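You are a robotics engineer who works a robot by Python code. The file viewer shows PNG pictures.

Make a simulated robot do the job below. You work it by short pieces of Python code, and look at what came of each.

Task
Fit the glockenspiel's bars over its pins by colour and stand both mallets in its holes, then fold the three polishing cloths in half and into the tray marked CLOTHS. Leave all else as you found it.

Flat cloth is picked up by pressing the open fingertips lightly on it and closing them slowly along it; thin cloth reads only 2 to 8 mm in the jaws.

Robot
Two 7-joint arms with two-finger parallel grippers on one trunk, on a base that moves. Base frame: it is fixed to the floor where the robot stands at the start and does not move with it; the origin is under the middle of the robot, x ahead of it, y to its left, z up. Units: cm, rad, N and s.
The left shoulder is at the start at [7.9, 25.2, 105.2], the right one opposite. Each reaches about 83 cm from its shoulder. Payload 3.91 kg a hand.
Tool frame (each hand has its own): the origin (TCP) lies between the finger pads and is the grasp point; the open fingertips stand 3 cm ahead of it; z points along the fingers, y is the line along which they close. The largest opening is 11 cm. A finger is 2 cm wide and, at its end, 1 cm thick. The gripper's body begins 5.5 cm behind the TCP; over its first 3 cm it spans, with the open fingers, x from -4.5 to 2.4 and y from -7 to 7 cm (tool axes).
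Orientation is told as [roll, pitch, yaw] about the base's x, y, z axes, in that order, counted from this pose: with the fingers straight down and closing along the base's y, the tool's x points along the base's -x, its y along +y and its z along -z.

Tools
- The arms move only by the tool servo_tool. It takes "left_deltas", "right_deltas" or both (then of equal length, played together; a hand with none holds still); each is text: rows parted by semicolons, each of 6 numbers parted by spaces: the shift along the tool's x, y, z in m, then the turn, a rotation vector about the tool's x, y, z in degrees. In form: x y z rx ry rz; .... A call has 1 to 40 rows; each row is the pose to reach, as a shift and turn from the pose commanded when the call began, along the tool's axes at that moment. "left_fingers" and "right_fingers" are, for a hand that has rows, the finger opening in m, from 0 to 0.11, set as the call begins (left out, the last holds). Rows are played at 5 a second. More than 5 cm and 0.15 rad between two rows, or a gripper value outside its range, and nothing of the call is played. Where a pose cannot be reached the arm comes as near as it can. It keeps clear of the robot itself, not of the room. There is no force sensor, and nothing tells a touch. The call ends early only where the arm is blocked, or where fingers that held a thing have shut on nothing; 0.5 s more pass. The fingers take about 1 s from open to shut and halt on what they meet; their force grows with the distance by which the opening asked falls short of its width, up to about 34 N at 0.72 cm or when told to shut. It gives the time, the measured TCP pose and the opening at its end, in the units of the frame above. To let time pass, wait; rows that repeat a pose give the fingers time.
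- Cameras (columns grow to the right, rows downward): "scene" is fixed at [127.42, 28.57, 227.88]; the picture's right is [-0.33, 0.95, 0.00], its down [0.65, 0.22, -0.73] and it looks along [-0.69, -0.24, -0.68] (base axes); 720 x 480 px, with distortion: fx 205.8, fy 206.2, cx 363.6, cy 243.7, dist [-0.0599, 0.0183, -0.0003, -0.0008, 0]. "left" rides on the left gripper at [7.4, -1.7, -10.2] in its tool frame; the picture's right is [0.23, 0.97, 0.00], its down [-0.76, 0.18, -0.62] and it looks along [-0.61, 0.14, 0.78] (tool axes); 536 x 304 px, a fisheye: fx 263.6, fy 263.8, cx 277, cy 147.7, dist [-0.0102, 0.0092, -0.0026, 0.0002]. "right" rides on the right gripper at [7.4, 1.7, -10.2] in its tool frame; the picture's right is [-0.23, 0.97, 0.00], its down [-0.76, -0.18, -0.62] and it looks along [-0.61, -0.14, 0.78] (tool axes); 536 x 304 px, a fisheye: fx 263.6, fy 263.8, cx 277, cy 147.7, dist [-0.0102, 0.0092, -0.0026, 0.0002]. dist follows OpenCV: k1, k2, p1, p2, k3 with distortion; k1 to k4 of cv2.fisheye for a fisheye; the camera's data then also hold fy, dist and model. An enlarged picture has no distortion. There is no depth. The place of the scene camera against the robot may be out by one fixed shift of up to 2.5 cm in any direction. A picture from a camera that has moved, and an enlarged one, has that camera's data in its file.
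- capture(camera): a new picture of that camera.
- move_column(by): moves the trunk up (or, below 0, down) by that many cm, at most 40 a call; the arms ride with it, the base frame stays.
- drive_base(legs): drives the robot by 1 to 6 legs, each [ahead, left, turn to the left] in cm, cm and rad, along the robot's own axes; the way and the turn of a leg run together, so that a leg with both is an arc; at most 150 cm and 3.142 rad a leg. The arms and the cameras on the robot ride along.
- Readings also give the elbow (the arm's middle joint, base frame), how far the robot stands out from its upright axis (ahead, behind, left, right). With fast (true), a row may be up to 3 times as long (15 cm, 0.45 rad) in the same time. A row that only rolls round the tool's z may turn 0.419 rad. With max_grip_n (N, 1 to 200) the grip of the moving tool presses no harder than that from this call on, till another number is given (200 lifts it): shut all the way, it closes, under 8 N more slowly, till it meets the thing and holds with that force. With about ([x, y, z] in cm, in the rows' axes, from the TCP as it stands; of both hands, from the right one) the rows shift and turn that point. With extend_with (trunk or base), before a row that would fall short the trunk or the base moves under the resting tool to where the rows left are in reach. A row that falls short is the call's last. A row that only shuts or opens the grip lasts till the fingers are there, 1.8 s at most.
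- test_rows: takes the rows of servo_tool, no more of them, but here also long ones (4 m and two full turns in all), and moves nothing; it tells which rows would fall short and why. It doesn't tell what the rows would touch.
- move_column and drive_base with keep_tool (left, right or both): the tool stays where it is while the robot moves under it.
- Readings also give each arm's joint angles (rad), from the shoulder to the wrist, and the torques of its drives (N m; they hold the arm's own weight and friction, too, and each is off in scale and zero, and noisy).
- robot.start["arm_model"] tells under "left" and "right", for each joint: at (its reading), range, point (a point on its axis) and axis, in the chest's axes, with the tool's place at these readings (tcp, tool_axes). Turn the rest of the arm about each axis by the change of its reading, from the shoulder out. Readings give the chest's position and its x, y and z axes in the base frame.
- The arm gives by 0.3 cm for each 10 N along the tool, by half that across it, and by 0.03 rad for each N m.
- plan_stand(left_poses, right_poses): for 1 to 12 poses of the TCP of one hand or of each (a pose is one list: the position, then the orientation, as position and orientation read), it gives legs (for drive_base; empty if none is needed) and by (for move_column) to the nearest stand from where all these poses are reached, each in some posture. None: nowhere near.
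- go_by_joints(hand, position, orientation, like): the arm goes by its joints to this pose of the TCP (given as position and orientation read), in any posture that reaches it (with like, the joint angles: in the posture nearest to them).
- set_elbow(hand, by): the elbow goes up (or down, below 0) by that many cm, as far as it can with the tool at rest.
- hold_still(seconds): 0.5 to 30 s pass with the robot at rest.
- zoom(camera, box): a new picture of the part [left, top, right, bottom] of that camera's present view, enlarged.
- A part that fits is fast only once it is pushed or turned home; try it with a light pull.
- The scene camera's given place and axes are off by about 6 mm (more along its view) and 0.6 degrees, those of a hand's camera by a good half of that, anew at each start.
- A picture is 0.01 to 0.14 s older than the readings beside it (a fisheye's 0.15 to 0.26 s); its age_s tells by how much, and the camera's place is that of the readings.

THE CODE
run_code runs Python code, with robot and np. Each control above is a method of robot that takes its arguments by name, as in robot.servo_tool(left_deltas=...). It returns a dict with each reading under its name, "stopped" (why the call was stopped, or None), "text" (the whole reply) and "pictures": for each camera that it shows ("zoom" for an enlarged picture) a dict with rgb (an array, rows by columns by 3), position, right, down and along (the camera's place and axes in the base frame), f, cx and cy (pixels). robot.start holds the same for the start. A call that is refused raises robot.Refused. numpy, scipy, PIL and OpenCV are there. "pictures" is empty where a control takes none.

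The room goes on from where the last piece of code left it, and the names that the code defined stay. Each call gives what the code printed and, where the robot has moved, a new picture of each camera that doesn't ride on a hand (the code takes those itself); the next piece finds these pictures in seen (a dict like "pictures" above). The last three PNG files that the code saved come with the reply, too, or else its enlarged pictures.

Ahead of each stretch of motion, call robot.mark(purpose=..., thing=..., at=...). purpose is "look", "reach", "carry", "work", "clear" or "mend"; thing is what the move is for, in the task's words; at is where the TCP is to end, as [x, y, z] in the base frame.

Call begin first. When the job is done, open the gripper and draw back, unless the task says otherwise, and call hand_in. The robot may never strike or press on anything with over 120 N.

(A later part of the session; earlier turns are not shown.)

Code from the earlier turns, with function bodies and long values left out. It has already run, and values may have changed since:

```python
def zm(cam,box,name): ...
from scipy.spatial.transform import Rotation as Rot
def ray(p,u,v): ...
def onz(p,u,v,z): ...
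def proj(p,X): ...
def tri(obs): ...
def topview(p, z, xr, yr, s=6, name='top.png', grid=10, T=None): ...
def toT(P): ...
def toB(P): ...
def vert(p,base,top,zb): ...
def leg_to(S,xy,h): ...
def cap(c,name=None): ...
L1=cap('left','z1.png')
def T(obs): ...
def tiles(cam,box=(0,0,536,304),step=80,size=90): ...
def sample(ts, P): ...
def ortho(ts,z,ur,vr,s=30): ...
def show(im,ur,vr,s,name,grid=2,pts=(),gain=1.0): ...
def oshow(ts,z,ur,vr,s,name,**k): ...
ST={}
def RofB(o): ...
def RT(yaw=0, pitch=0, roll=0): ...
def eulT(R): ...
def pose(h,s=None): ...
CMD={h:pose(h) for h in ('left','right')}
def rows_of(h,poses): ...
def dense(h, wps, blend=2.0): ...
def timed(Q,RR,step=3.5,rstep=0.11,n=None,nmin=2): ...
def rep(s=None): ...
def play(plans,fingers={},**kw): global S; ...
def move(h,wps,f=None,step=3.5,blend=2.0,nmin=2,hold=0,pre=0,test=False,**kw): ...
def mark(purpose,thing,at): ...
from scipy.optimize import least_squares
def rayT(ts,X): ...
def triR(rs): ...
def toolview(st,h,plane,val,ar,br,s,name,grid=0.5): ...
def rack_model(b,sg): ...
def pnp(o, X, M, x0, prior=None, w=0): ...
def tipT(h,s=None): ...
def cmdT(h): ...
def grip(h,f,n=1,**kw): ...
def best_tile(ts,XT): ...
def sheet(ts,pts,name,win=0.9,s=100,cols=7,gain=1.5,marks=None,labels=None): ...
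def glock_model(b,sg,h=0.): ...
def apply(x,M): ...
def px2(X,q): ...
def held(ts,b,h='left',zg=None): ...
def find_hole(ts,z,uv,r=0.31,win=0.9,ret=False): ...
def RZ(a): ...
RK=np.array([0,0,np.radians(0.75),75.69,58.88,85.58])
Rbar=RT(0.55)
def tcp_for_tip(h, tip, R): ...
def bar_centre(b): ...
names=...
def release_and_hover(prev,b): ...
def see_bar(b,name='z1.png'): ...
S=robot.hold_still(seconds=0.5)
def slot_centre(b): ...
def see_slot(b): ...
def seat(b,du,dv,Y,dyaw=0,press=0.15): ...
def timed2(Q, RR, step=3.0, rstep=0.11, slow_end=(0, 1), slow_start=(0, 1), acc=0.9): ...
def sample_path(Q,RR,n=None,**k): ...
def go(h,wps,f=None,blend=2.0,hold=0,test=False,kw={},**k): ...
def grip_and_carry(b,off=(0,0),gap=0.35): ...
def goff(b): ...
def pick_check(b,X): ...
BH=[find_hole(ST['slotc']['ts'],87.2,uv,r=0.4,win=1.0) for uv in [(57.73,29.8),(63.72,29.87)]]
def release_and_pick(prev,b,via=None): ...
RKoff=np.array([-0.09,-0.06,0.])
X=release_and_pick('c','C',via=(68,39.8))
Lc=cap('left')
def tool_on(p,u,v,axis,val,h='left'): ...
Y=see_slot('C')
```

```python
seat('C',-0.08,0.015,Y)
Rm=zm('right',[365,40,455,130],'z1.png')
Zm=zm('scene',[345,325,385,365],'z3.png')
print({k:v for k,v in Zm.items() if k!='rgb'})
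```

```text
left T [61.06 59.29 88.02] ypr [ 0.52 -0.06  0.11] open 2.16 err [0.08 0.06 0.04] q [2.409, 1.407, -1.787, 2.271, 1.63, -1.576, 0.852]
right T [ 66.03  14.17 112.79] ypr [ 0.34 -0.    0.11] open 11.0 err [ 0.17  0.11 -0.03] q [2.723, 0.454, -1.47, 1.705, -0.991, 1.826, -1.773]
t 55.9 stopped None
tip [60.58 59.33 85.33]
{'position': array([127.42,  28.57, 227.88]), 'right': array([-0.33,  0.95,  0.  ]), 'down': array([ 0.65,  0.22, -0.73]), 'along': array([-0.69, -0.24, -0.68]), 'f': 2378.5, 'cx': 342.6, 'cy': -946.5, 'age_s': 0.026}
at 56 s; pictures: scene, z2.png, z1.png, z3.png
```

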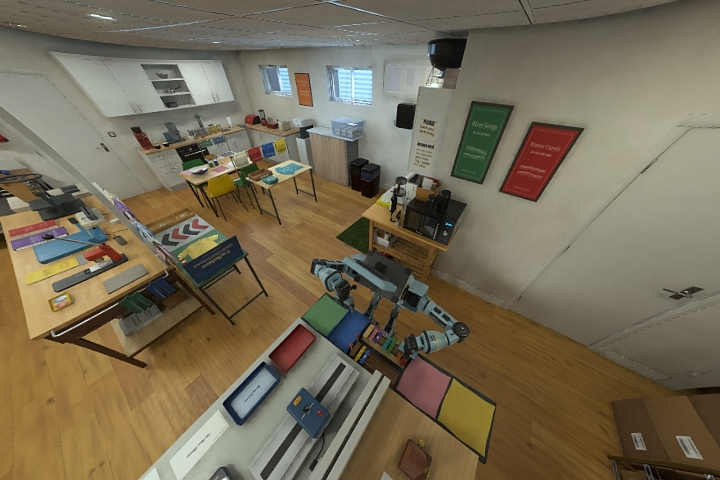

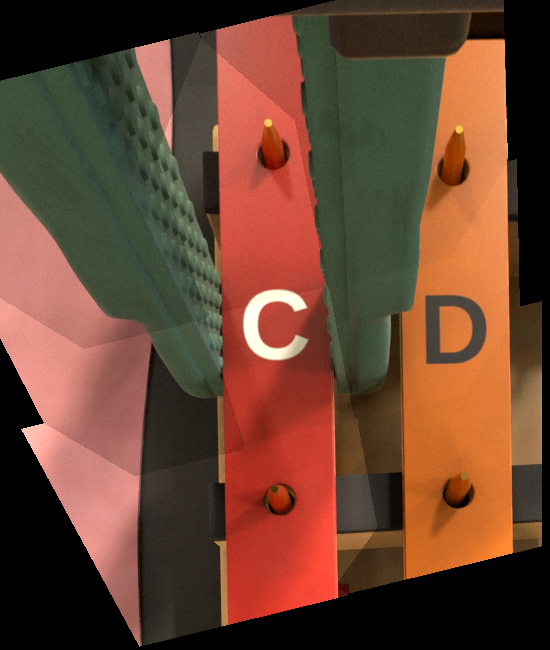

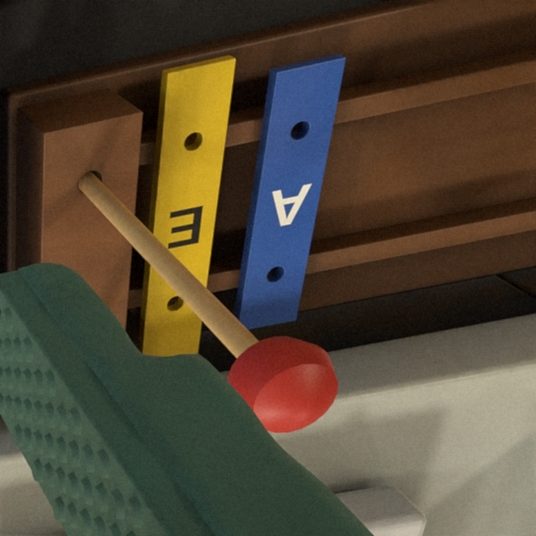

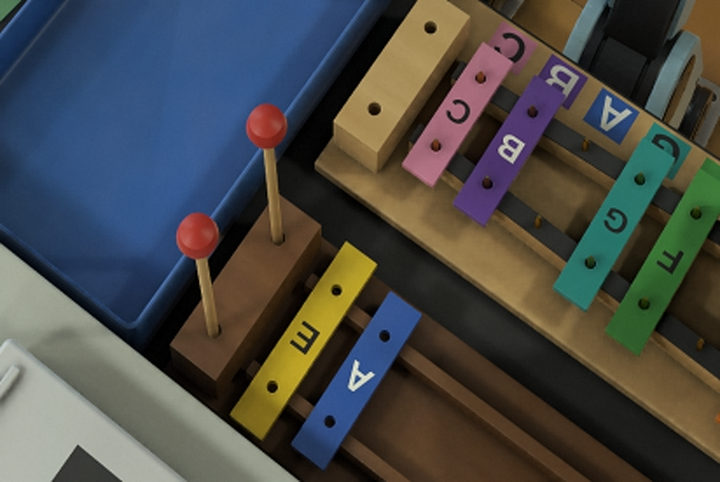

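```python
def recal(p,pts,wpos=1.0,wrot=100.):
    # adjust camera pose so that known table-frame points project at the given pixels
    X=toB(np.array([q[0] for q in pts],float)); uv=np.array([q[1] for q in pts],float)
    def mk(x):
        q=dict(p); R=Rot.from_rotvec(x[3:]); q['position']=p['position']+x[:3]
        for k in ('right','down','along'): q[k]=R.apply(p[k])
        return q
    dist=np.linalg.norm(X.mean(0)-p['position'])
    f=least_squares(lambda x:np.r_[((proj(mk(x),X)-uv)*dist/p['f']/0.04).ravel(),x[:3]*wpos,x[3:]*wrot],np.zeros(6))
    print('recal',toT(f.x[:3]),np.degrees(toT(f.x[3:])),'res cm',(np.linalg.norm(proj(mk(f.x),X)-uv,axis=1)*dist/p['f']).round(2))
    return mk(f.x),f.x
def applycal(p,x):
    q=dict(p); R=Rot.from_rotvec(x[3:]); q['position']=p['position']+x[:3]
    for k in ('right','down','along'): q[k]=R.apply(p[k])
    return q
rk=lambda b,sg: apply(RK,rack_model(b,sg))+[-0.15,-0.08,0]
Zc,xs=recal(Zm,[(rk('E',-1),(336,290)),(rk('E',1),(272,387)),(rk('A',-1),(384,336)),(rk('A',1),(329,422)),(BH[0][0],(430,27.5)),(BH[1][0],(374,108.5))],0.7,100)
Rcal,xr=recal(Rm,[(rk('E',-1),(193,141)),(rk('E',1),(175,304)),(rk('A',-1),(299.5,130)),(rk('A',1),(275,274))],2,130)
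print('near head',T([(Zc,266.5,125.5),(Rcal,283,384)]))
print('near head with L1',T([(Zc,266.5,125.5),(Rcal,283,384),(L1,80,136)]))
for z in (99,100,101,102): print(z,toT(onz(Zc,266.5,125.5,z)),toT(onz(Zc,198,236,z)))
print('holes',toT(onz(Zc,278,238,87.2)),toT(onz(Zc,214,332,87.2)))
oshow(ST['L1']['ts'],100.7,(66,84),(24,36),50,'z1.png',grid=1);
```

```text
recal [-0.07  0.02  1.  ] [0.13 0.2  0.28] res cm [0.02 0.05 0.05 0.02 0.   0.03]
recal [-0.39  0.62  0.29] [ 0.37 -0.1   0.81] res cm [0.02 0.02 0.02 0.01]
near head (array([ 72.85,  29.11, 101.5 ]), [0.03, 0.03])
near head with L1 (array([ 72.76,  29.  , 101.57]), [0.16, 0.08, 0.19])
99 [72.05 28.41 99.  ] [78.7  28.93 99.  ]
100 [ 72.38  28.68 100.  ] [ 78.98  29.19 100.  ]
101 [ 72.7   28.95 101.  ] [ 79.25  29.46 101.  ]
102 [ 73.03  29.21 102.  ] [ 79.52  29.72 102.  ]
holes [72.9 29.6 87.2] [78.96 29.7  87.2 ]
at 56 s; pictures: z1.png
```

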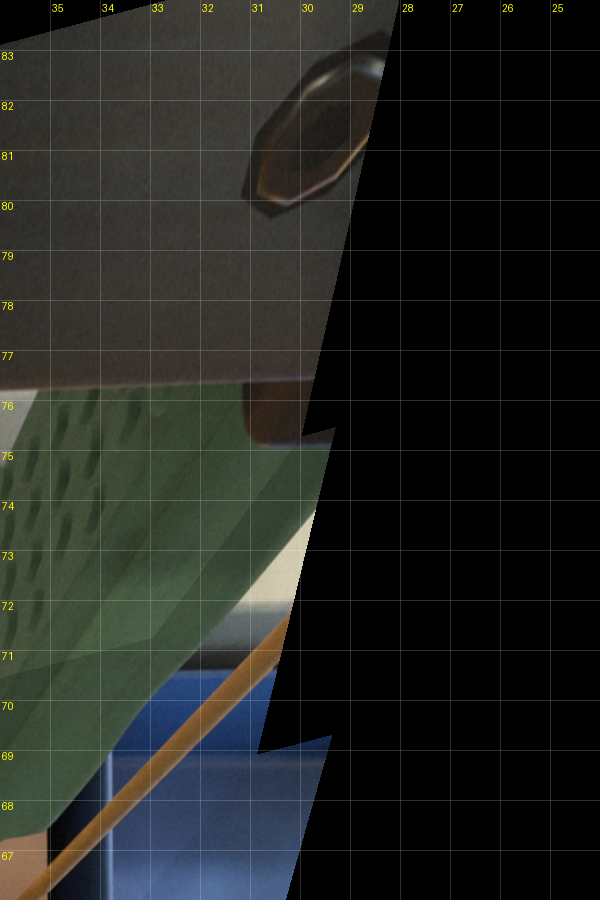

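```python
RKoff=np.array([-0.16,-0.09,0.])
X=release_and_pick('C','A'); d=pick_check('A',X)
ST['pickAw']=dict(S=S,ts=tiles('left',(60,0,260,200)))
Zs=zm('scene',[345,325,395,375],'z2.png')
Rc=zm('right',[380,40,500,160],'z3.png')
```

```text
left T [76.32 37.17 87.33] ypr [0.4 0.  0. ] open 2.54 err [ 0.09  0.04 -0.03] q [2.332, 0.548, -1.787, 1.696, 1.716, -1.436, 1.112]
right T [ 66.03  14.17 112.79] ypr [ 0.34 -0.    0.11] open 11.0 err [ 0.17  0.11 -0.03] q [2.723, 0.454, -1.47, 1.705, -0.991, 1.826, -1.773]
t 60.2 stopped None
bar A [[73.12 37.18 85.58]
 [78.47 37.25 85.58]] r [0.307, 0.31] z by scale 85.57 yaw 0.76 tip [75.83 37.21 84.64] d [-0.03  0.01  0.94]
scale-corrected d [-0.02  0.02  0.93]
at 60 s; pictures: scene, z1.png, z2.png, z3.png
```

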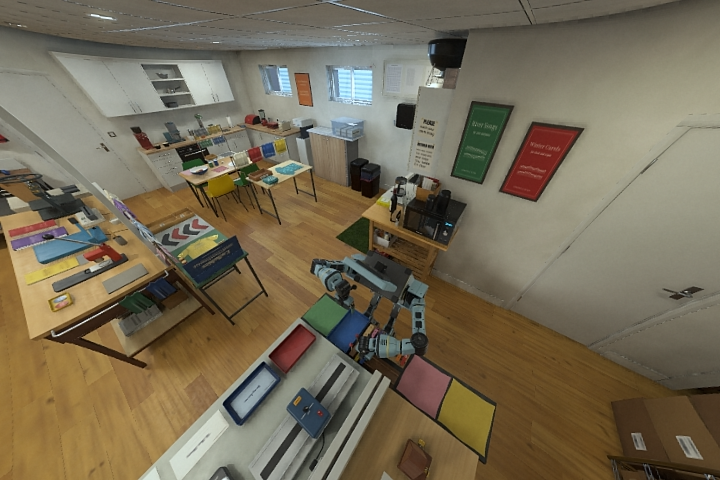

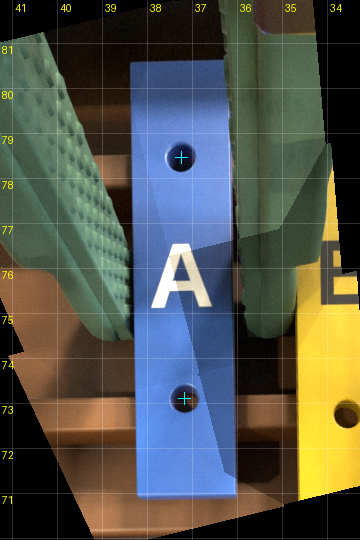

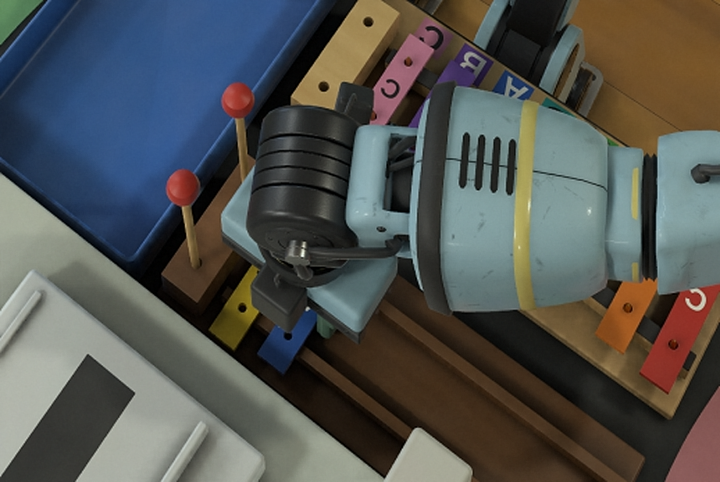

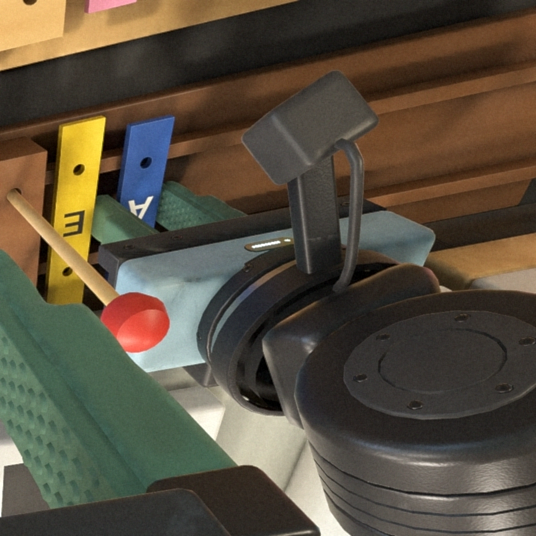

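```python
oshow(ST['pickAw']['ts'],87.2,(70,82),(27,37),70,'z2.png',gain=1.3,grid=0.5)
oshow(ST['pickAw']['ts'],85.58,(70,82),(27,37),70,'z3.png',gain=1.3,grid=0.5)
print([find_hole(ST['pickAw']['ts'],85.58,(75.85+sg*3.1,33.6)) for sg in (-1,1)])
grip_and_carry('A',off=(-0.03,-0.09)); Y=see_slot('A')
```

```text
[(array([72.78, 33.57, 85.58]), 0.3099530417547528), (array([79.  , 33.63, 85.58]), 0.3200111063776604)]
opening 2.14
left T [61.23 41.17 89.74] ypr [ 0.4  -0.23 -0.11] open 2.14 err [ 0.08  0.09 -0.04] q [2.436, 0.843, -1.766, 2.313, 1.728, -1.457, 1.431]
right T [ 66.04  14.17 112.79] ypr [ 0.34 -0.    0.11] open 11.0 err [ 0.18  0.11 -0.03] q [2.719, 0.454, -1.471, 1.707, -0.993, 1.822, -1.773]
t 63.7 stopped None
held A [[58.02 41.11 87.98]
 [63.38 41.19 87.98]] r [np.float64(0.304), np.float64(0.318)] yaw 0.87 rel tip [-0.05 -0.04  0.93]
pins [array([58.08, 41.19, 87.13]), array([63.45, 41.27, 87.13])]
at 64 s; pictures: scene, z2.png, z3.png, z1.png
```

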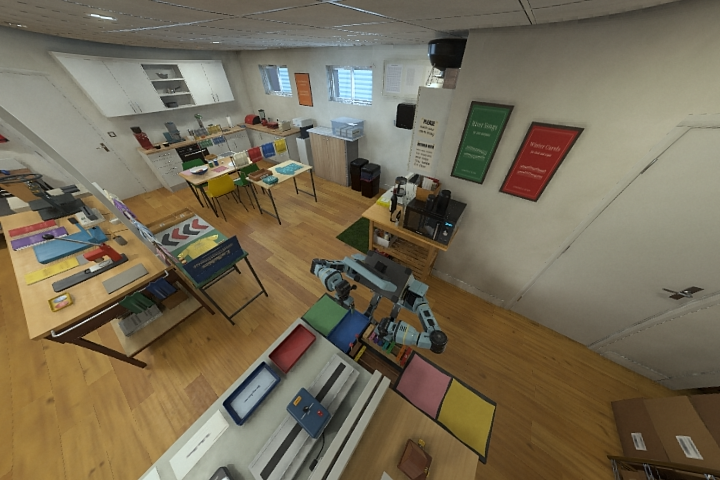

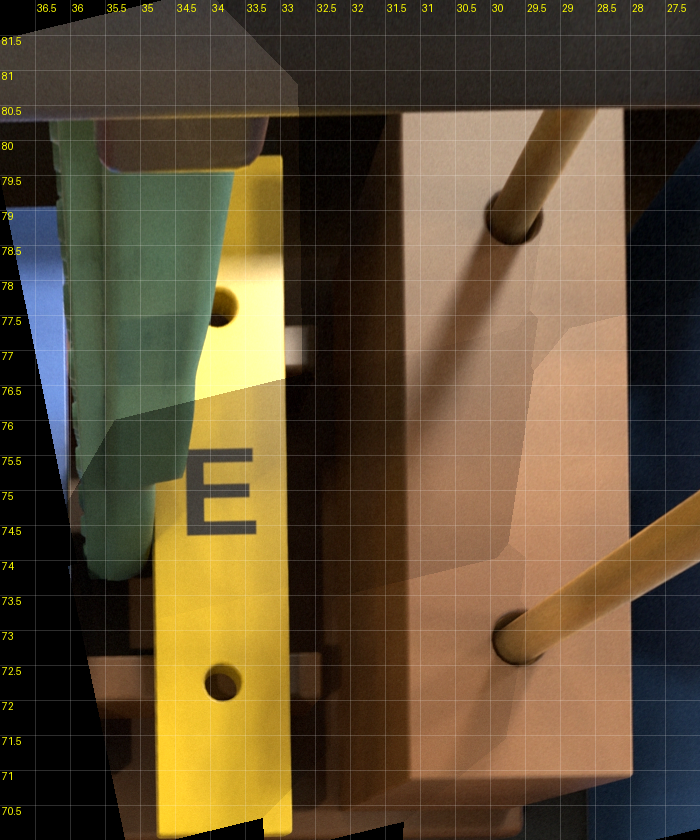

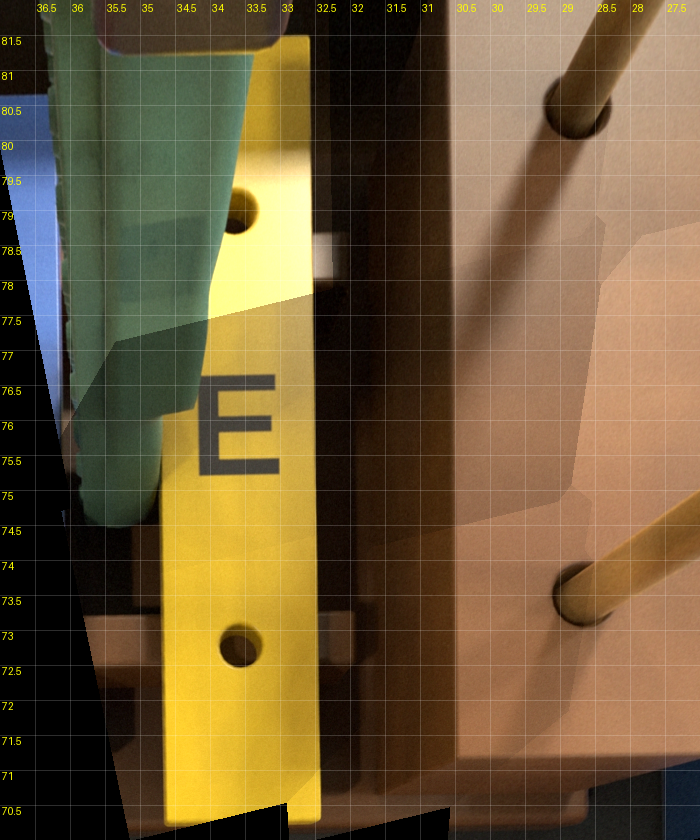

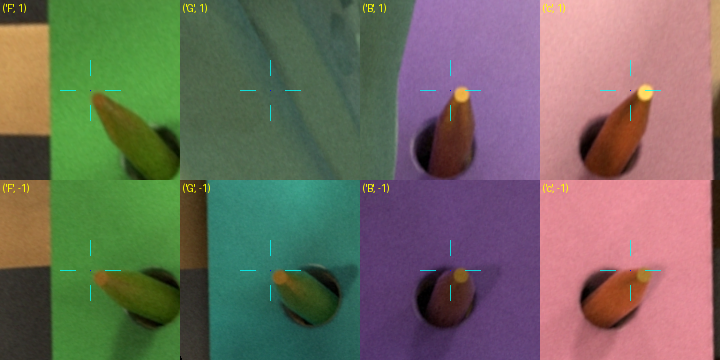

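```python
seat('A',0.0,-0.02,Y)
toolview(ST['seatA'],'left','x',1.49,(-4,3.5),(-4,4),90,'z1.png');
```

```text
left T [61.19 41.08 88.05] ypr [ 0.4  -0.23 -0.11] open 2.16 err [0.05 0.03 0.07] q [2.4, 0.838, -1.787, 2.318, 1.676, -1.436, 1.443]
right T [ 66.02  14.17 112.79] ypr [ 0.34 -0.    0.11] open 11.0 err [ 0.16  0.11 -0.03] q [2.719, 0.454, -1.471, 1.707, -0.993, 1.822, -1.773]
t 64.9 stopped None
tip [60.71 41.11 85.36]
at 65 s; pictures: scene, z2.png, z1.png
```

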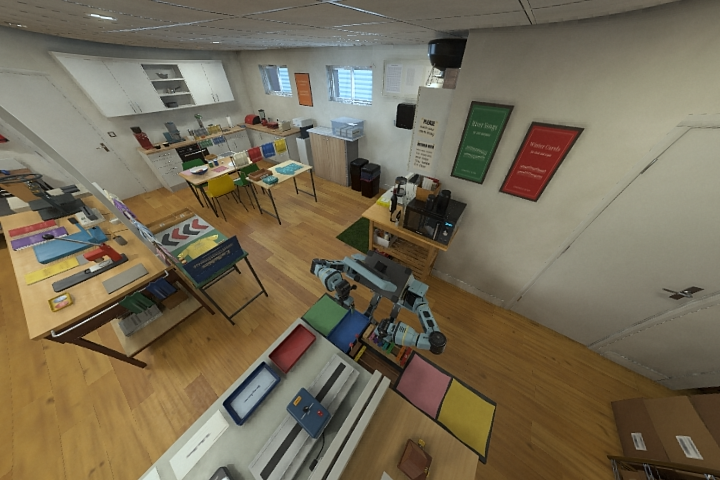

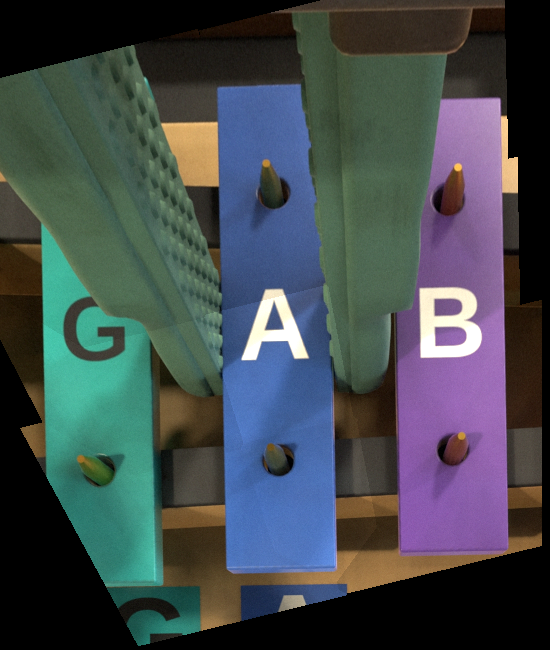

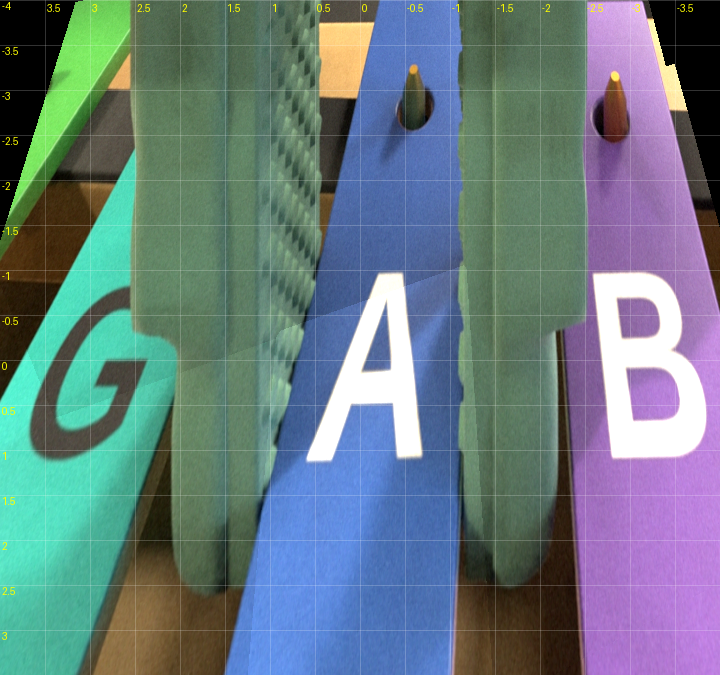

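```python
c=cmdT('left')
mark('clear',names['A'],c+[0,0,3])
grip('left',2.6)
go('left',[(c+[0,0,2.7],None)],step=1.5)
hv=tcp_for_tip('left',[75.89,32.37+4.87,87.65],Rbar)
mark('reach',names['E'],hv-[0,0,2.9])
top=hv[2]+0.9
go('left',[([c[0]+2,c[1],top],Rbar),([hv[0],hv[1],top],Rbar),(hv,Rbar)],f=9.8,step=3.0,blend=1.5,slow_end=(1.0,0.6),hold=2); rep()
ST['hovE']=dict(S=S,ts=tiles('left',(120,0,330,190)))
print(tipT('left'))
print([find_hole(ST['hovE']['ts'],85.58,(75.85+sg*3.1,33.6)) for sg in (-1,1)])
oshow(ST['hovE']['ts'],87.4,(70,82),(27,37),70,'z1.png',gain=1.3,grid=0.5)
Zs=zm('scene',[345,325,395,375],'z2.png')
Rc=zm('right',[380,40,500,160],'z3.png')
```

```text
left T [76.42 37.23 90.35] ypr [ 0.4   0.06 -0.17] open 9.79 err [ 0.12  0.06 -0.05] q [2.37, 0.55, -1.751, 1.684, 1.758, -1.487, 1.098]
right T [ 66.03  14.17 112.79] ypr [ 0.34 -0.    0.11] open 11.0 err [ 0.17  0.11 -0.03] q [2.721, 0.454, -1.47, 1.707, -0.993, 1.824, -1.773]
t 69.1 stopped None
[75.93 37.26 87.66]
[(array([72.74, 33.55, 85.58]), 0.30585061769065847), (array([78.94, 33.63, 85.58]), 0.3215295960184369)]
at 69 s; pictures: scene, z1.png, z2.png, z3.png
```

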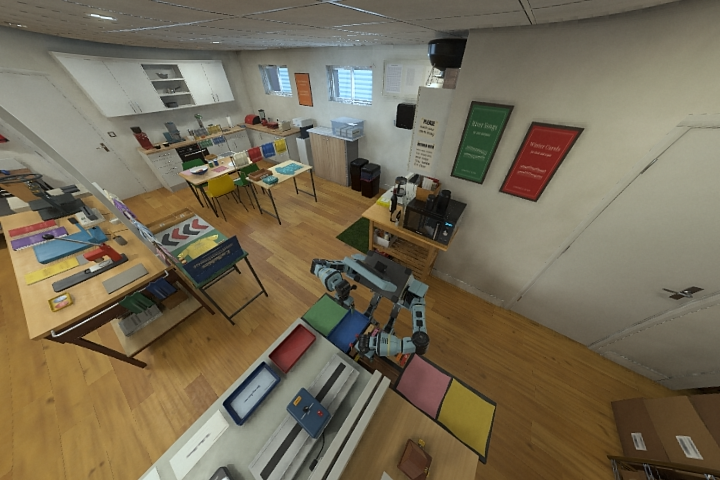

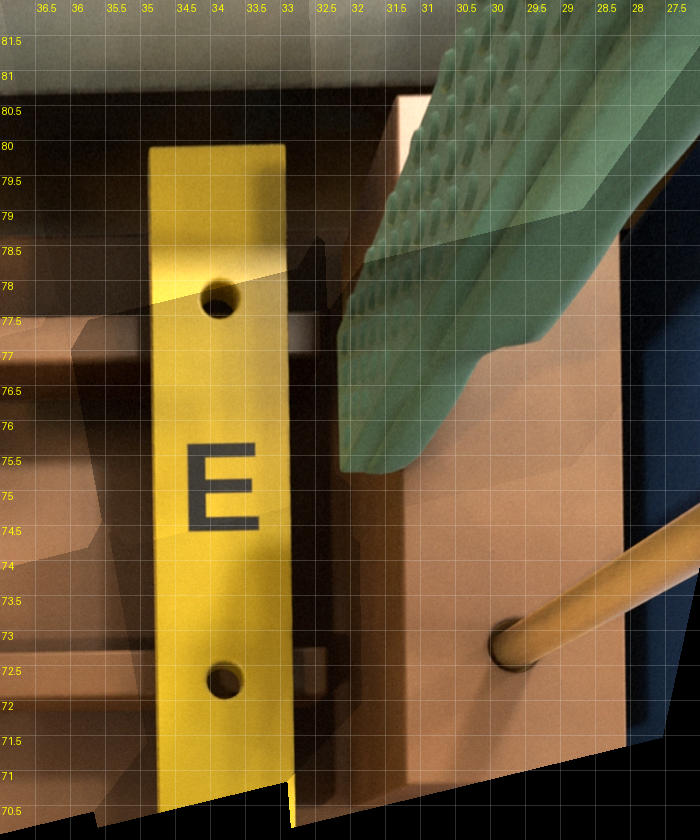

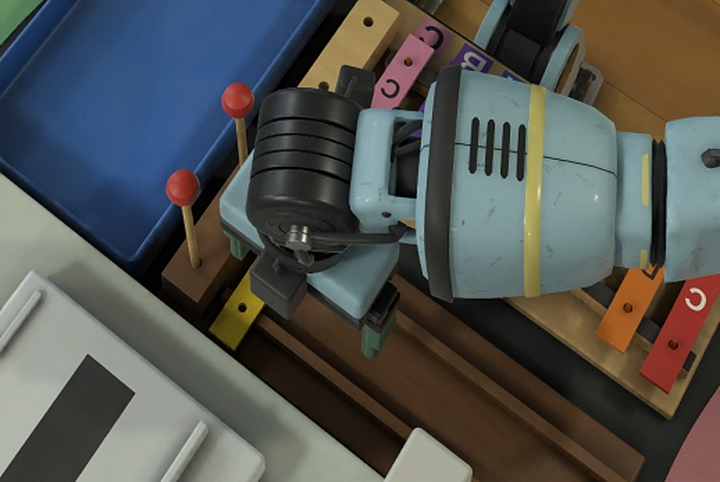

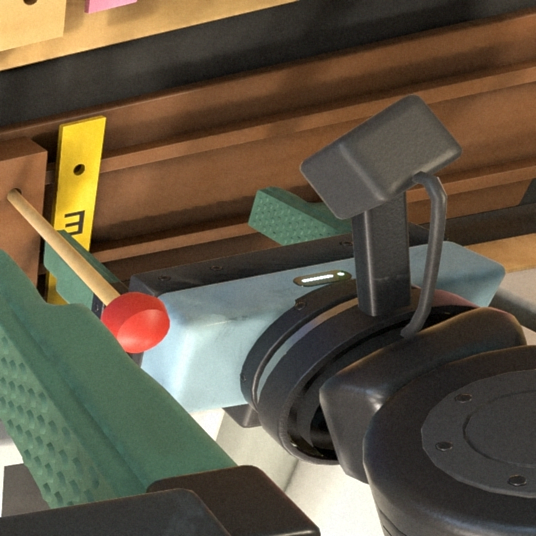

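```python
c=cmdT('left')
go('left',[(c+[-0.07,0.02,-0.4],None),(c+[-0.07,0.02,-2.95],None)],step=0.8,blend=0.2); rep()
print(S['left_joint torques'])
if abs(pose('left')[0][2]-CMD['left'][0][2])<0.1:
    grip('left',0,max_grip_n=6); rep()
    ts=tiles('left',(190,10,370,190)); ST['gripE']=dict(S=S,ts=ts)
    t=tipT('left'); oshow(ts,85.58,(t[0]-6.5,t[0]+6.5),(t[1]-5.5,t[1]+5.5),50,'z2.png',gain=1.3,grid=1)
    Y=held(ts,'E')
```

```text
left T [76.34 37.22 87.38] ypr [ 0.52  0.11 -0.17] open 9.79 err [ 0.11  0.02 -0.07] q [2.318, 0.553, -1.77, 1.696, 1.709, -1.445, 1.11]
right T [ 66.04  14.17 112.78] ypr [ 0.34 -0.    0.11] open 11.0 err [ 0.18  0.11 -0.04] q [2.721, 0.454, -1.47, 1.707, -0.993, 1.824, -1.773]
t 70.4 stopped None
[18.43, -0.32, 7.82, 0.04, -0.07, 0.11, -0.22]
left T [76.34 37.22 87.4 ] ypr [ 0.52  0.11 -0.17] open 2.16 err [ 0.11  0.02 -0.05] q [2.318, 0.553, -1.768, 1.696, 1.709, -1.445, 1.112]
right T [ 66.03  14.17 112.78] ypr [ 0.34 -0.    0.11] open 11.0 err [ 0.17  0.11 -0.04] q [2.721, 0.454, -1.47, 1.707, -0.993, 1.824, -1.773]
t 75.7 stopped None
held E [[72.71 37.14 85.54]
 [78.91 37.24 85.54]] r [np.float64(0.308), np.float64(0.312)] yaw 0.88 rel tip [-0.04 -0.06  0.82]
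at 76 s; pictures: scene, z2.png
```

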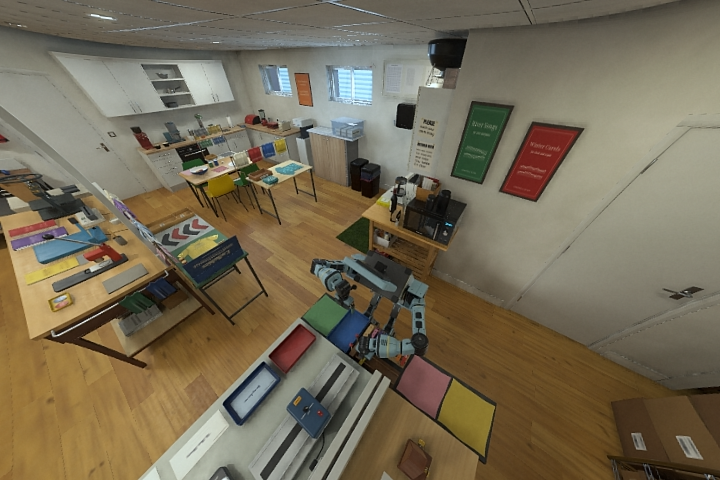

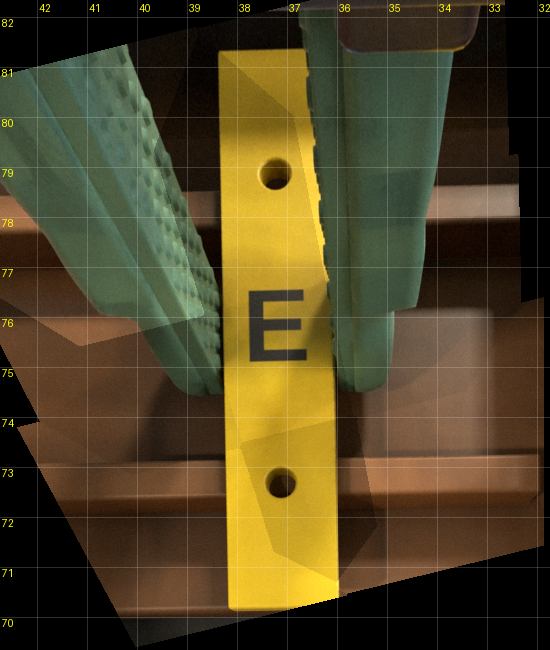

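```python
b='E'; c=cmdT('left')
hv=tcp_for_tip('left',slot_centre(b)+[0.06,0.0,0.35+0.5-0.82],Rbar)
mark('carry',names[b],hv-[0,0,1.65])
top=hv[2]+1.5
go('left',[([c[0],c[1]+0.1,top],None),([hv[0],hv[1],top],Rbar),(hv,Rbar)],step=3.5,blend=1.8,slow_start=(1.0,0.9),slow_end=(0.5,0.5),hold=2,kw=dict(max_grip_n=8)); rep()
Y=see_slot('E')
```

```text
left T [61.15 52.03 89.82] ypr [0.52 0.29 0.23] open 2.16 err [ 0.08  0.06 -0.09] q [2.468, 1.199, -1.791, 2.325, 1.712, -1.555, 1.103]
right T [ 66.03  14.17 112.79] ypr [ 0.34 -0.    0.11] open 11.0 err [ 0.17  0.11 -0.03] q [2.726, 0.452, -1.468, 1.702, -0.99, 1.829, -1.773]
t 78.6 stopped None
held E [[57.51 51.98 87.96]
 [63.71 52.09 87.96]] r [np.float64(0.302), np.float64(0.318)] yaw 1.04 rel tip [-0.04 -0.03  0.82]
pins [array([57.51, 51.98, 87.13]), array([63.71, 52.08, 87.13])]
at 79 s; pictures: scene, z1.png
```

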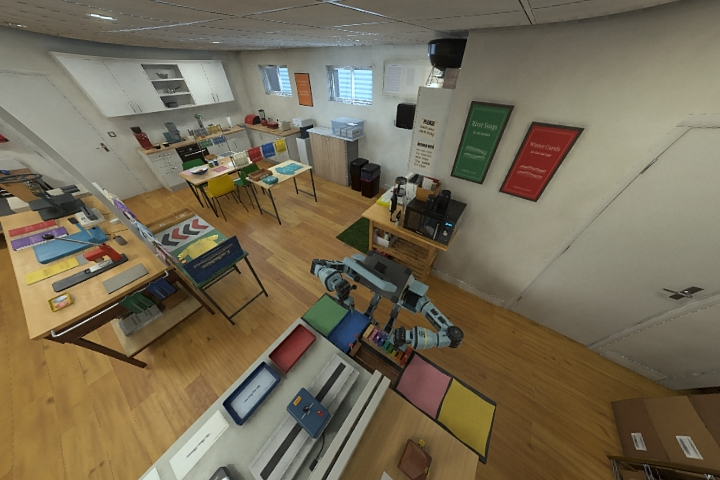

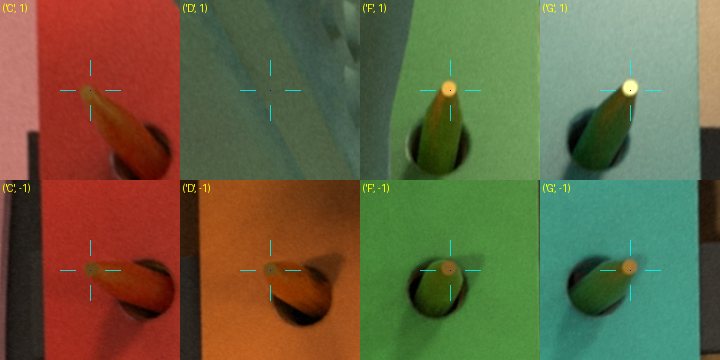

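```python
seat('E',0.0,0.0,Y)
```

```text
left T [61.22 52.01 88.12] ypr [0.52 0.23 0.23] open 2.16 err [ 0.14  0.05 -0.01] q [2.428, 1.199, -1.806, 2.328, 1.663, -1.525, 1.107]
right T [ 66.03  14.17 112.79] ypr [ 0.34 -0.    0.11] open 11.0 err [ 0.17  0.11 -0.03] q [2.726, 0.452, -1.468, 1.702, -0.99, 1.829, -1.773]
t 79.7 stopped None
tip [60.72 52.06 85.43]
at 80 s; pictures: scene, z2.png
```

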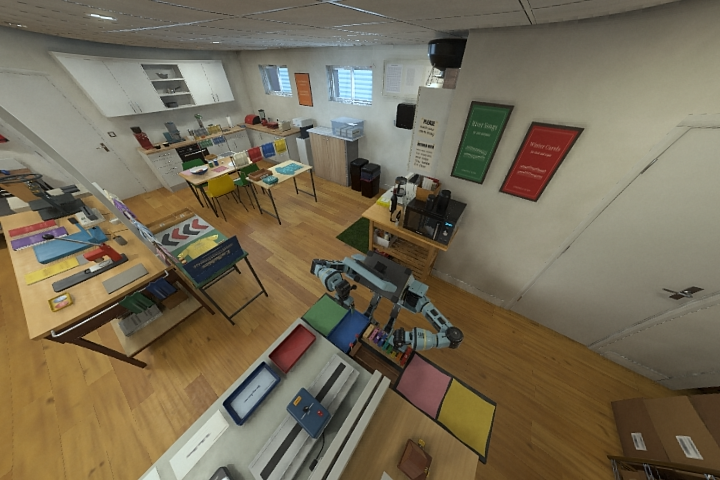

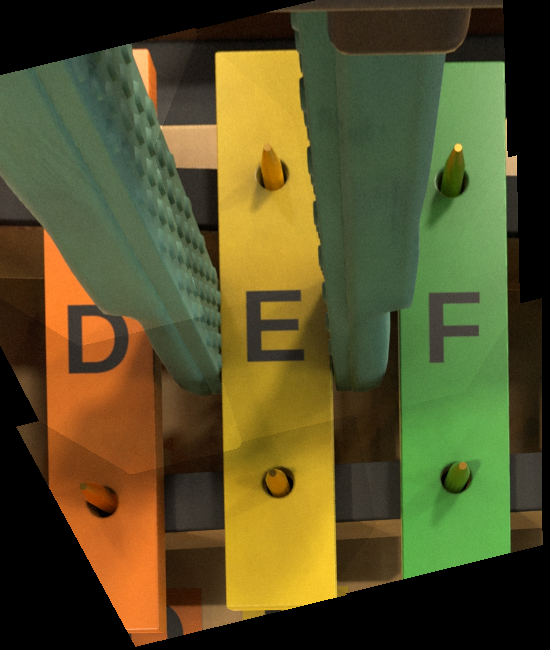

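```python
c=cmdT('left')
H1=np.array([72.82,29.07,101.55]); H2=np.array([79.39,29.6,101.55])
tg=tcp_for_tip('left',H1-[0,0,1.3],Rbar)
W=[([68,36,107.5],Rbar),([tg[0],tg[1],107.5],Rbar),(tg,Rbar)]
go('left',[(c+[0,0,3],None)]+W,test=True)
mark('clear',names['E'],c+[0,0,3])
grip('left',2.6)
go('left',[(c+[0,0,2.7],None)],step=1.5)
mark('reach','near mallet',tg)
go('left',W,f=4.5,step=4,blend=3,slow_end=(1.5,0.9),hold=2); rep()
ST['m1']=dict(S=S,ts=tiles('left',(200,0,370,190)))
print(tipT('left'))
oshow(ST['m1']['ts'],101.55,(68,78),(24,34),70,'z1.png',gain=1.3,grid=0.5)
cap('left','z2.png')
Rc=zm('right',[380,40,500,160],'z3.png')
```

```text
16 every row is in reach
left T [ 73.35  29.01 102.9 ] ypr [ 0.34  0.06 -0.23] open 4.45 err [ 0.12  0.01 -0.1 ] q [2.578, 0.346, -1.646, 1.573, 1.981, -1.642, 1.215]
right T [ 66.04  14.17 112.78] ypr [ 0.34 -0.    0.11] open 11.0 err [ 0.18  0.11 -0.04] q [2.723, 0.454, -1.47, 1.705, -0.991, 1.826, -1.773]
t 84.9 stopped None
[ 72.85  29.04 100.21]
at 85 s; pictures: scene, z1.png, z2.png, z3.png
```

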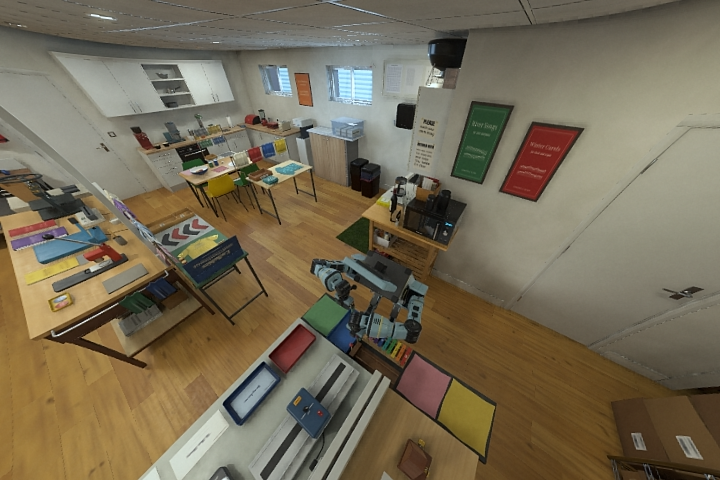

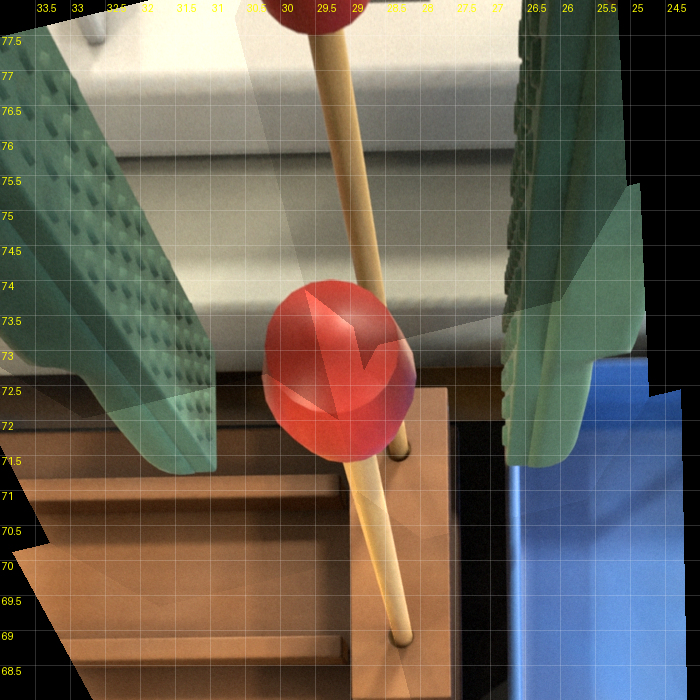

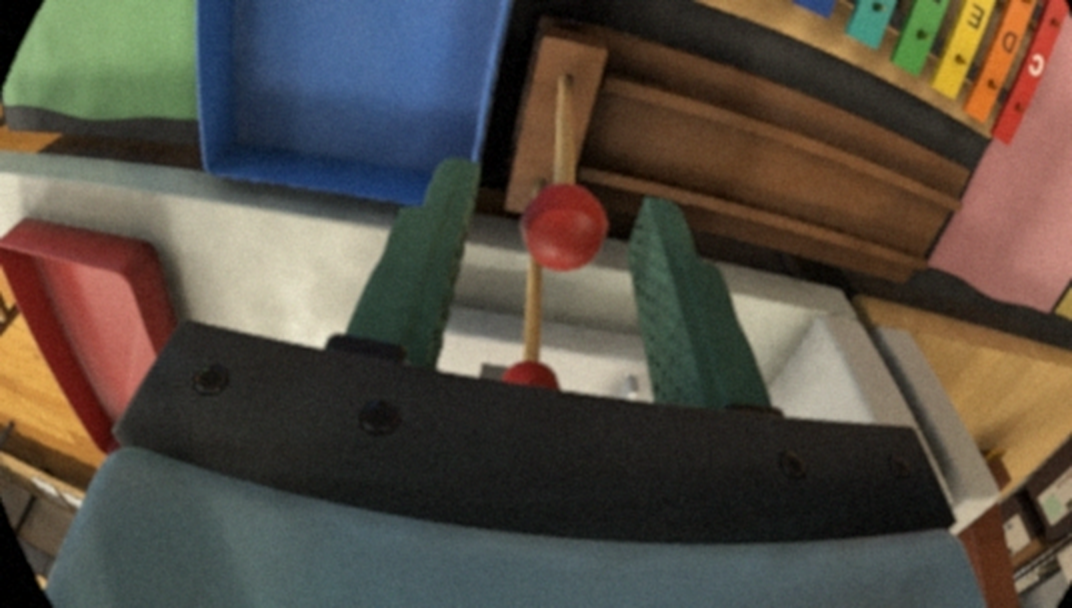

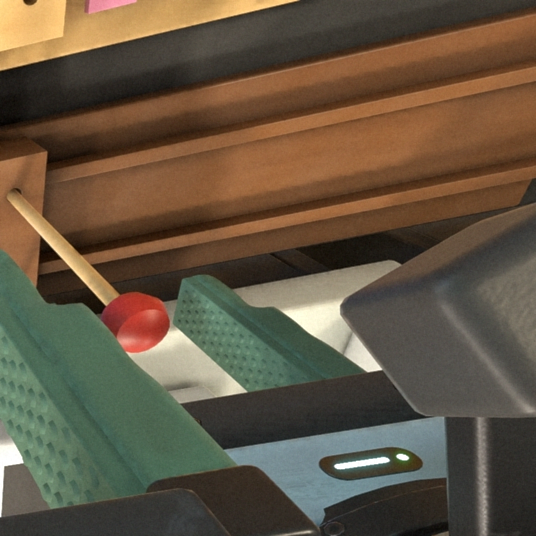

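```python
print(toT(ST['m1']['ts'][0]['position']))
oshow(ST['m1']['ts'],87.2,(70,82),(26,33),70,'z3.png',gain=1.1,grid=0.5)
c=cmdT('left')+[-0.15,0.36,0]
play({'left':[(toB(c),CMD['left'][1])]*3},{'left':0}); rep()
hv=c+[57.73-72.85,29.8-29.65,5.9]
mark('carry','near mallet',hv-[0,0,5.8])
go('left',[(c+[0,0,6.3],None),(hv+[0,0,0.4],None),(hv,None)],step=3,blend=1.0,slow_start=(4.5,1.3),slow_end=(0.5,0.5),hold=2); rep()
ST['m1h']=dict(S=S,ts=tiles('left',(200,0,370,190)))
oshow(ST['m1h']['ts'],87.2,(55,67),(26,35),70,'z1.png',gain=1.1,grid=0.5)
Rc=zm('right',[330,0,420,90],'z2.png')
```

```text
[ 65.98  27.33 113.05]
left T [ 73.16  29.42 102.98] ypr [ 0.34  0.06 -0.23] open 3.04 err [ 0.08  0.05 -0.02] q [2.58, 0.358, -1.644, 1.587, 1.981, -1.642, 1.216]
right T [ 66.03  14.17 112.79] ypr [ 0.34 -0.    0.11] open 11.0 err [ 0.17  0.11 -0.03] q [2.723, 0.454, -1.47, 1.705, -0.991, 1.826, -1.773]
t 86.0 stopped None
left T [ 58.05  29.61 108.87] ypr [ 0.17 -0.17 -0.17] open 2.1 err [ 0.09  0.09 -0.03] q [2.728, 0.452, -1.445, 1.995, 2.208, -1.679, 1.599]
right T [ 66.03  14.17 112.79] ypr [ 0.34 -0.    0.11] open 11.0 err [ 0.17  0.11 -0.03] q [2.721, 0.454, -1.47, 1.707, -0.993, 1.824, -1.773]
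t 89.3 stopped None
at 89 s; pictures: scene, z3.png, z1.png, z2.png
```

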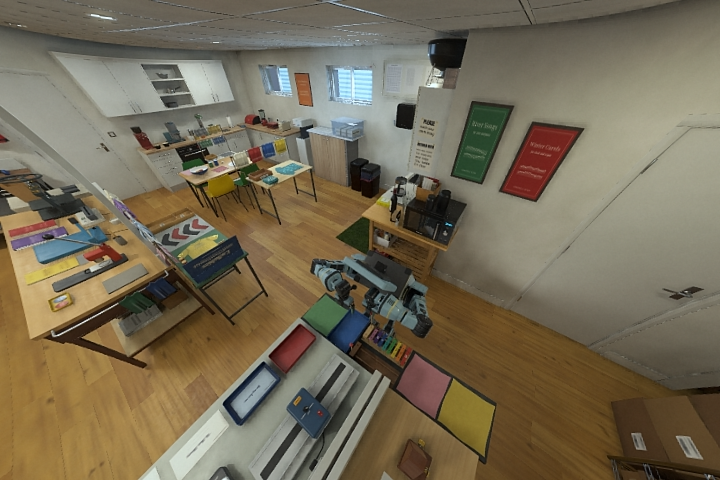

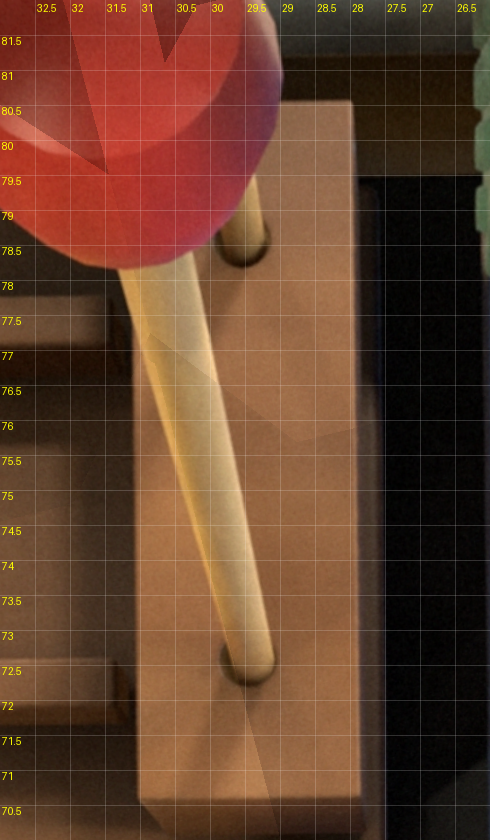

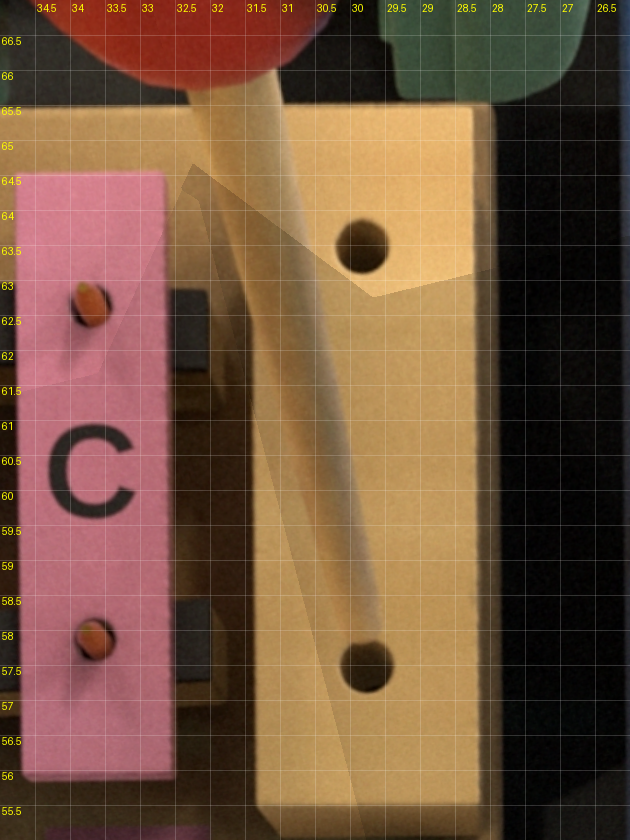

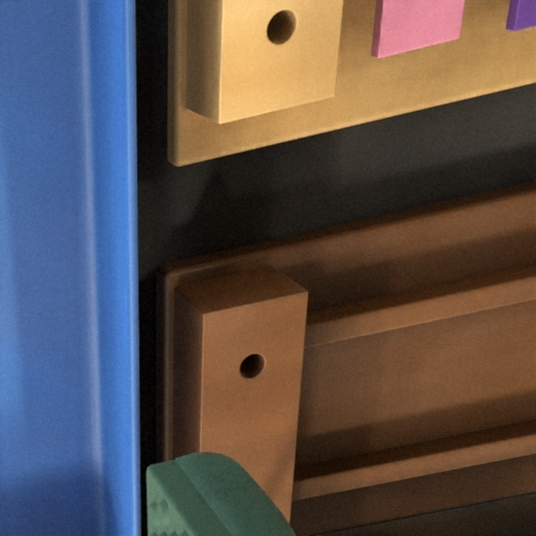

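```python
Rc=zm('right',[300,0,480,20],'z2.png')
Zs=zm('scene',[352,312,392,345],'z3.png')
Lm=zm('left',[260,10,320,70],'z1.png')
for z in (Rc,Zs,Lm): print({k:v for k,v in z.items() if k in('f','cx','cy')})
```

```text
{'f': 511.2, 'cx': -48.9, 'cy': 615.3}
{'f': 2917.6, 'cx': 238.4, 'cy': -973.4}
{'f': 1921.2, 'cx': 161.5, 'cy': 1119.5}
at 89 s; pictures: z2.png, z3.png, z1.png
```

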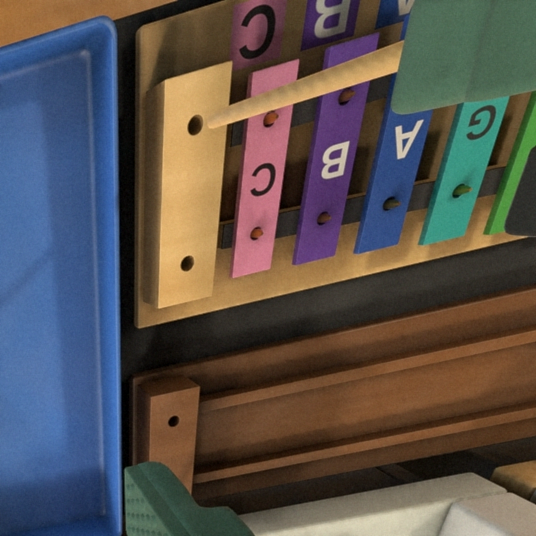

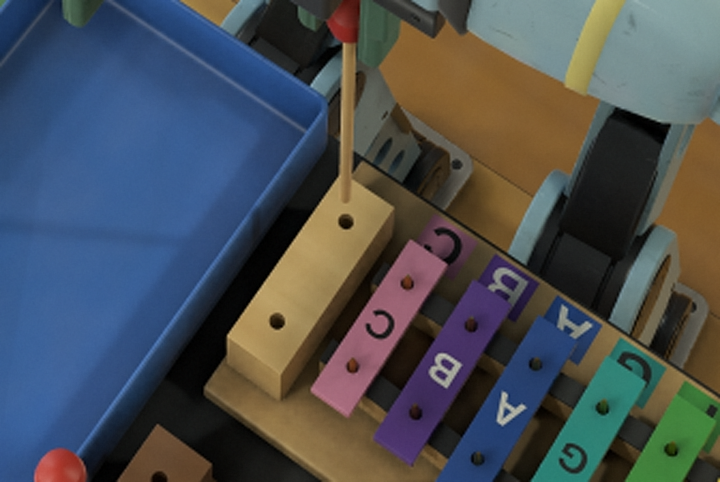

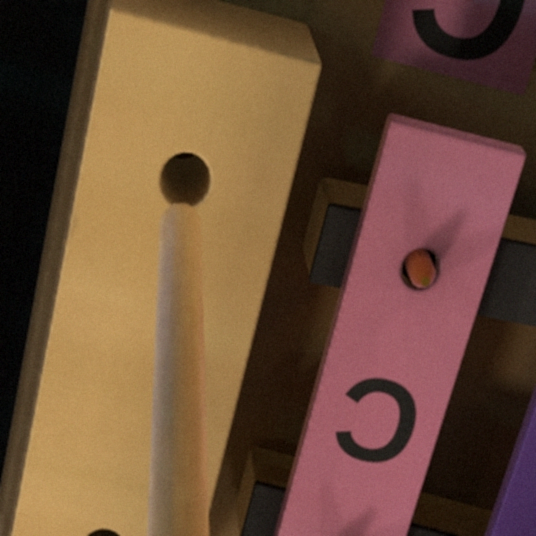

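```python
def reltri(views,ref):
    rs=[]
    for p,hole,tip in views:
        o,d=ray(p,*hole); o=toT(o); d=toT(d); X=o+d*(ref[2]-o[2])/d[2]
        o2,d2=ray(p,*tip); rs.append((toT(o2)+ref-X,toT(d2)))
    X,e=triR(rs); return X-ref,e
ref=np.array([57.5,29.76,87.2])
V=[(Rc,(195,124.5),(211,123)),(Zs,(346,221.5),(346,198)),(Lm,(185,177.5),(180,217))]
print(reltri(V,ref),reltri(V[1:],ref),reltri(V[::2],ref))
print(toT(onz(Lm,185,177.5,87.2)),tipT('left'))
Lh=zm('left',[240,70,330,160],'z1.png')
```

```text
(array([ 0.05, -0.09,  2.39]), [0.102, 0.063, 0.043]) (array([-0.  , -0.08,  2.42]), [0.005, 0.005]) (array([ 0.11, -0.04,  2.1 ]), [0.043, 0.043])
[57.46 29.77 87.2 ] [ 57.57  29.64 106.18]
at 89 s; pictures: z1.png
```

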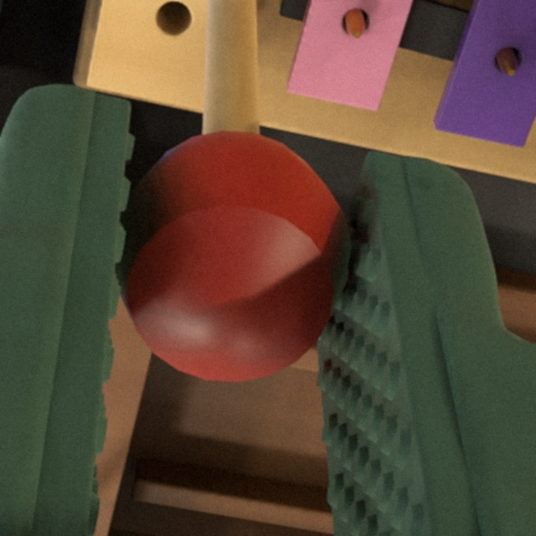

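```python
c=cmdT('left'); tg=c+[-0.03,0.08,-5.95]
mark('carry','near mallet',tg)
go('left',[(c+[-0.03,0.08,-1],None),(tg,None)],step=0.9,blend=0.4,slow_end=(0.4,0.4),hold=1); rep(); print(S['left_joint torques'])
Rc=zm('right',[300,0,480,20],'z2.png')
Lm=zm('left',[220,10,350,160],'z1.png')
```

```text
left T [ 58.01  29.58 103.19] ypr [ 0.4  -0.29 -0.29] open 2.1 err [ 0.08 -0.01  0.24] q [2.658, 0.468, -1.517, 2.11, 2.105, -1.571, 1.646]
right T [ 66.01  14.17 112.78] ypr [ 0.34 -0.    0.11] open 11.0 err [ 0.15  0.11 -0.04] q [2.721, 0.454, -1.47, 1.707, -0.991, 1.824, -1.773]
t 91.3 stopped None
[11.7, -0.8, 4.21, -1.51, -0.16, 0.13, -0.22]
at 91 s; pictures: scene, z2.png, z1.png
```

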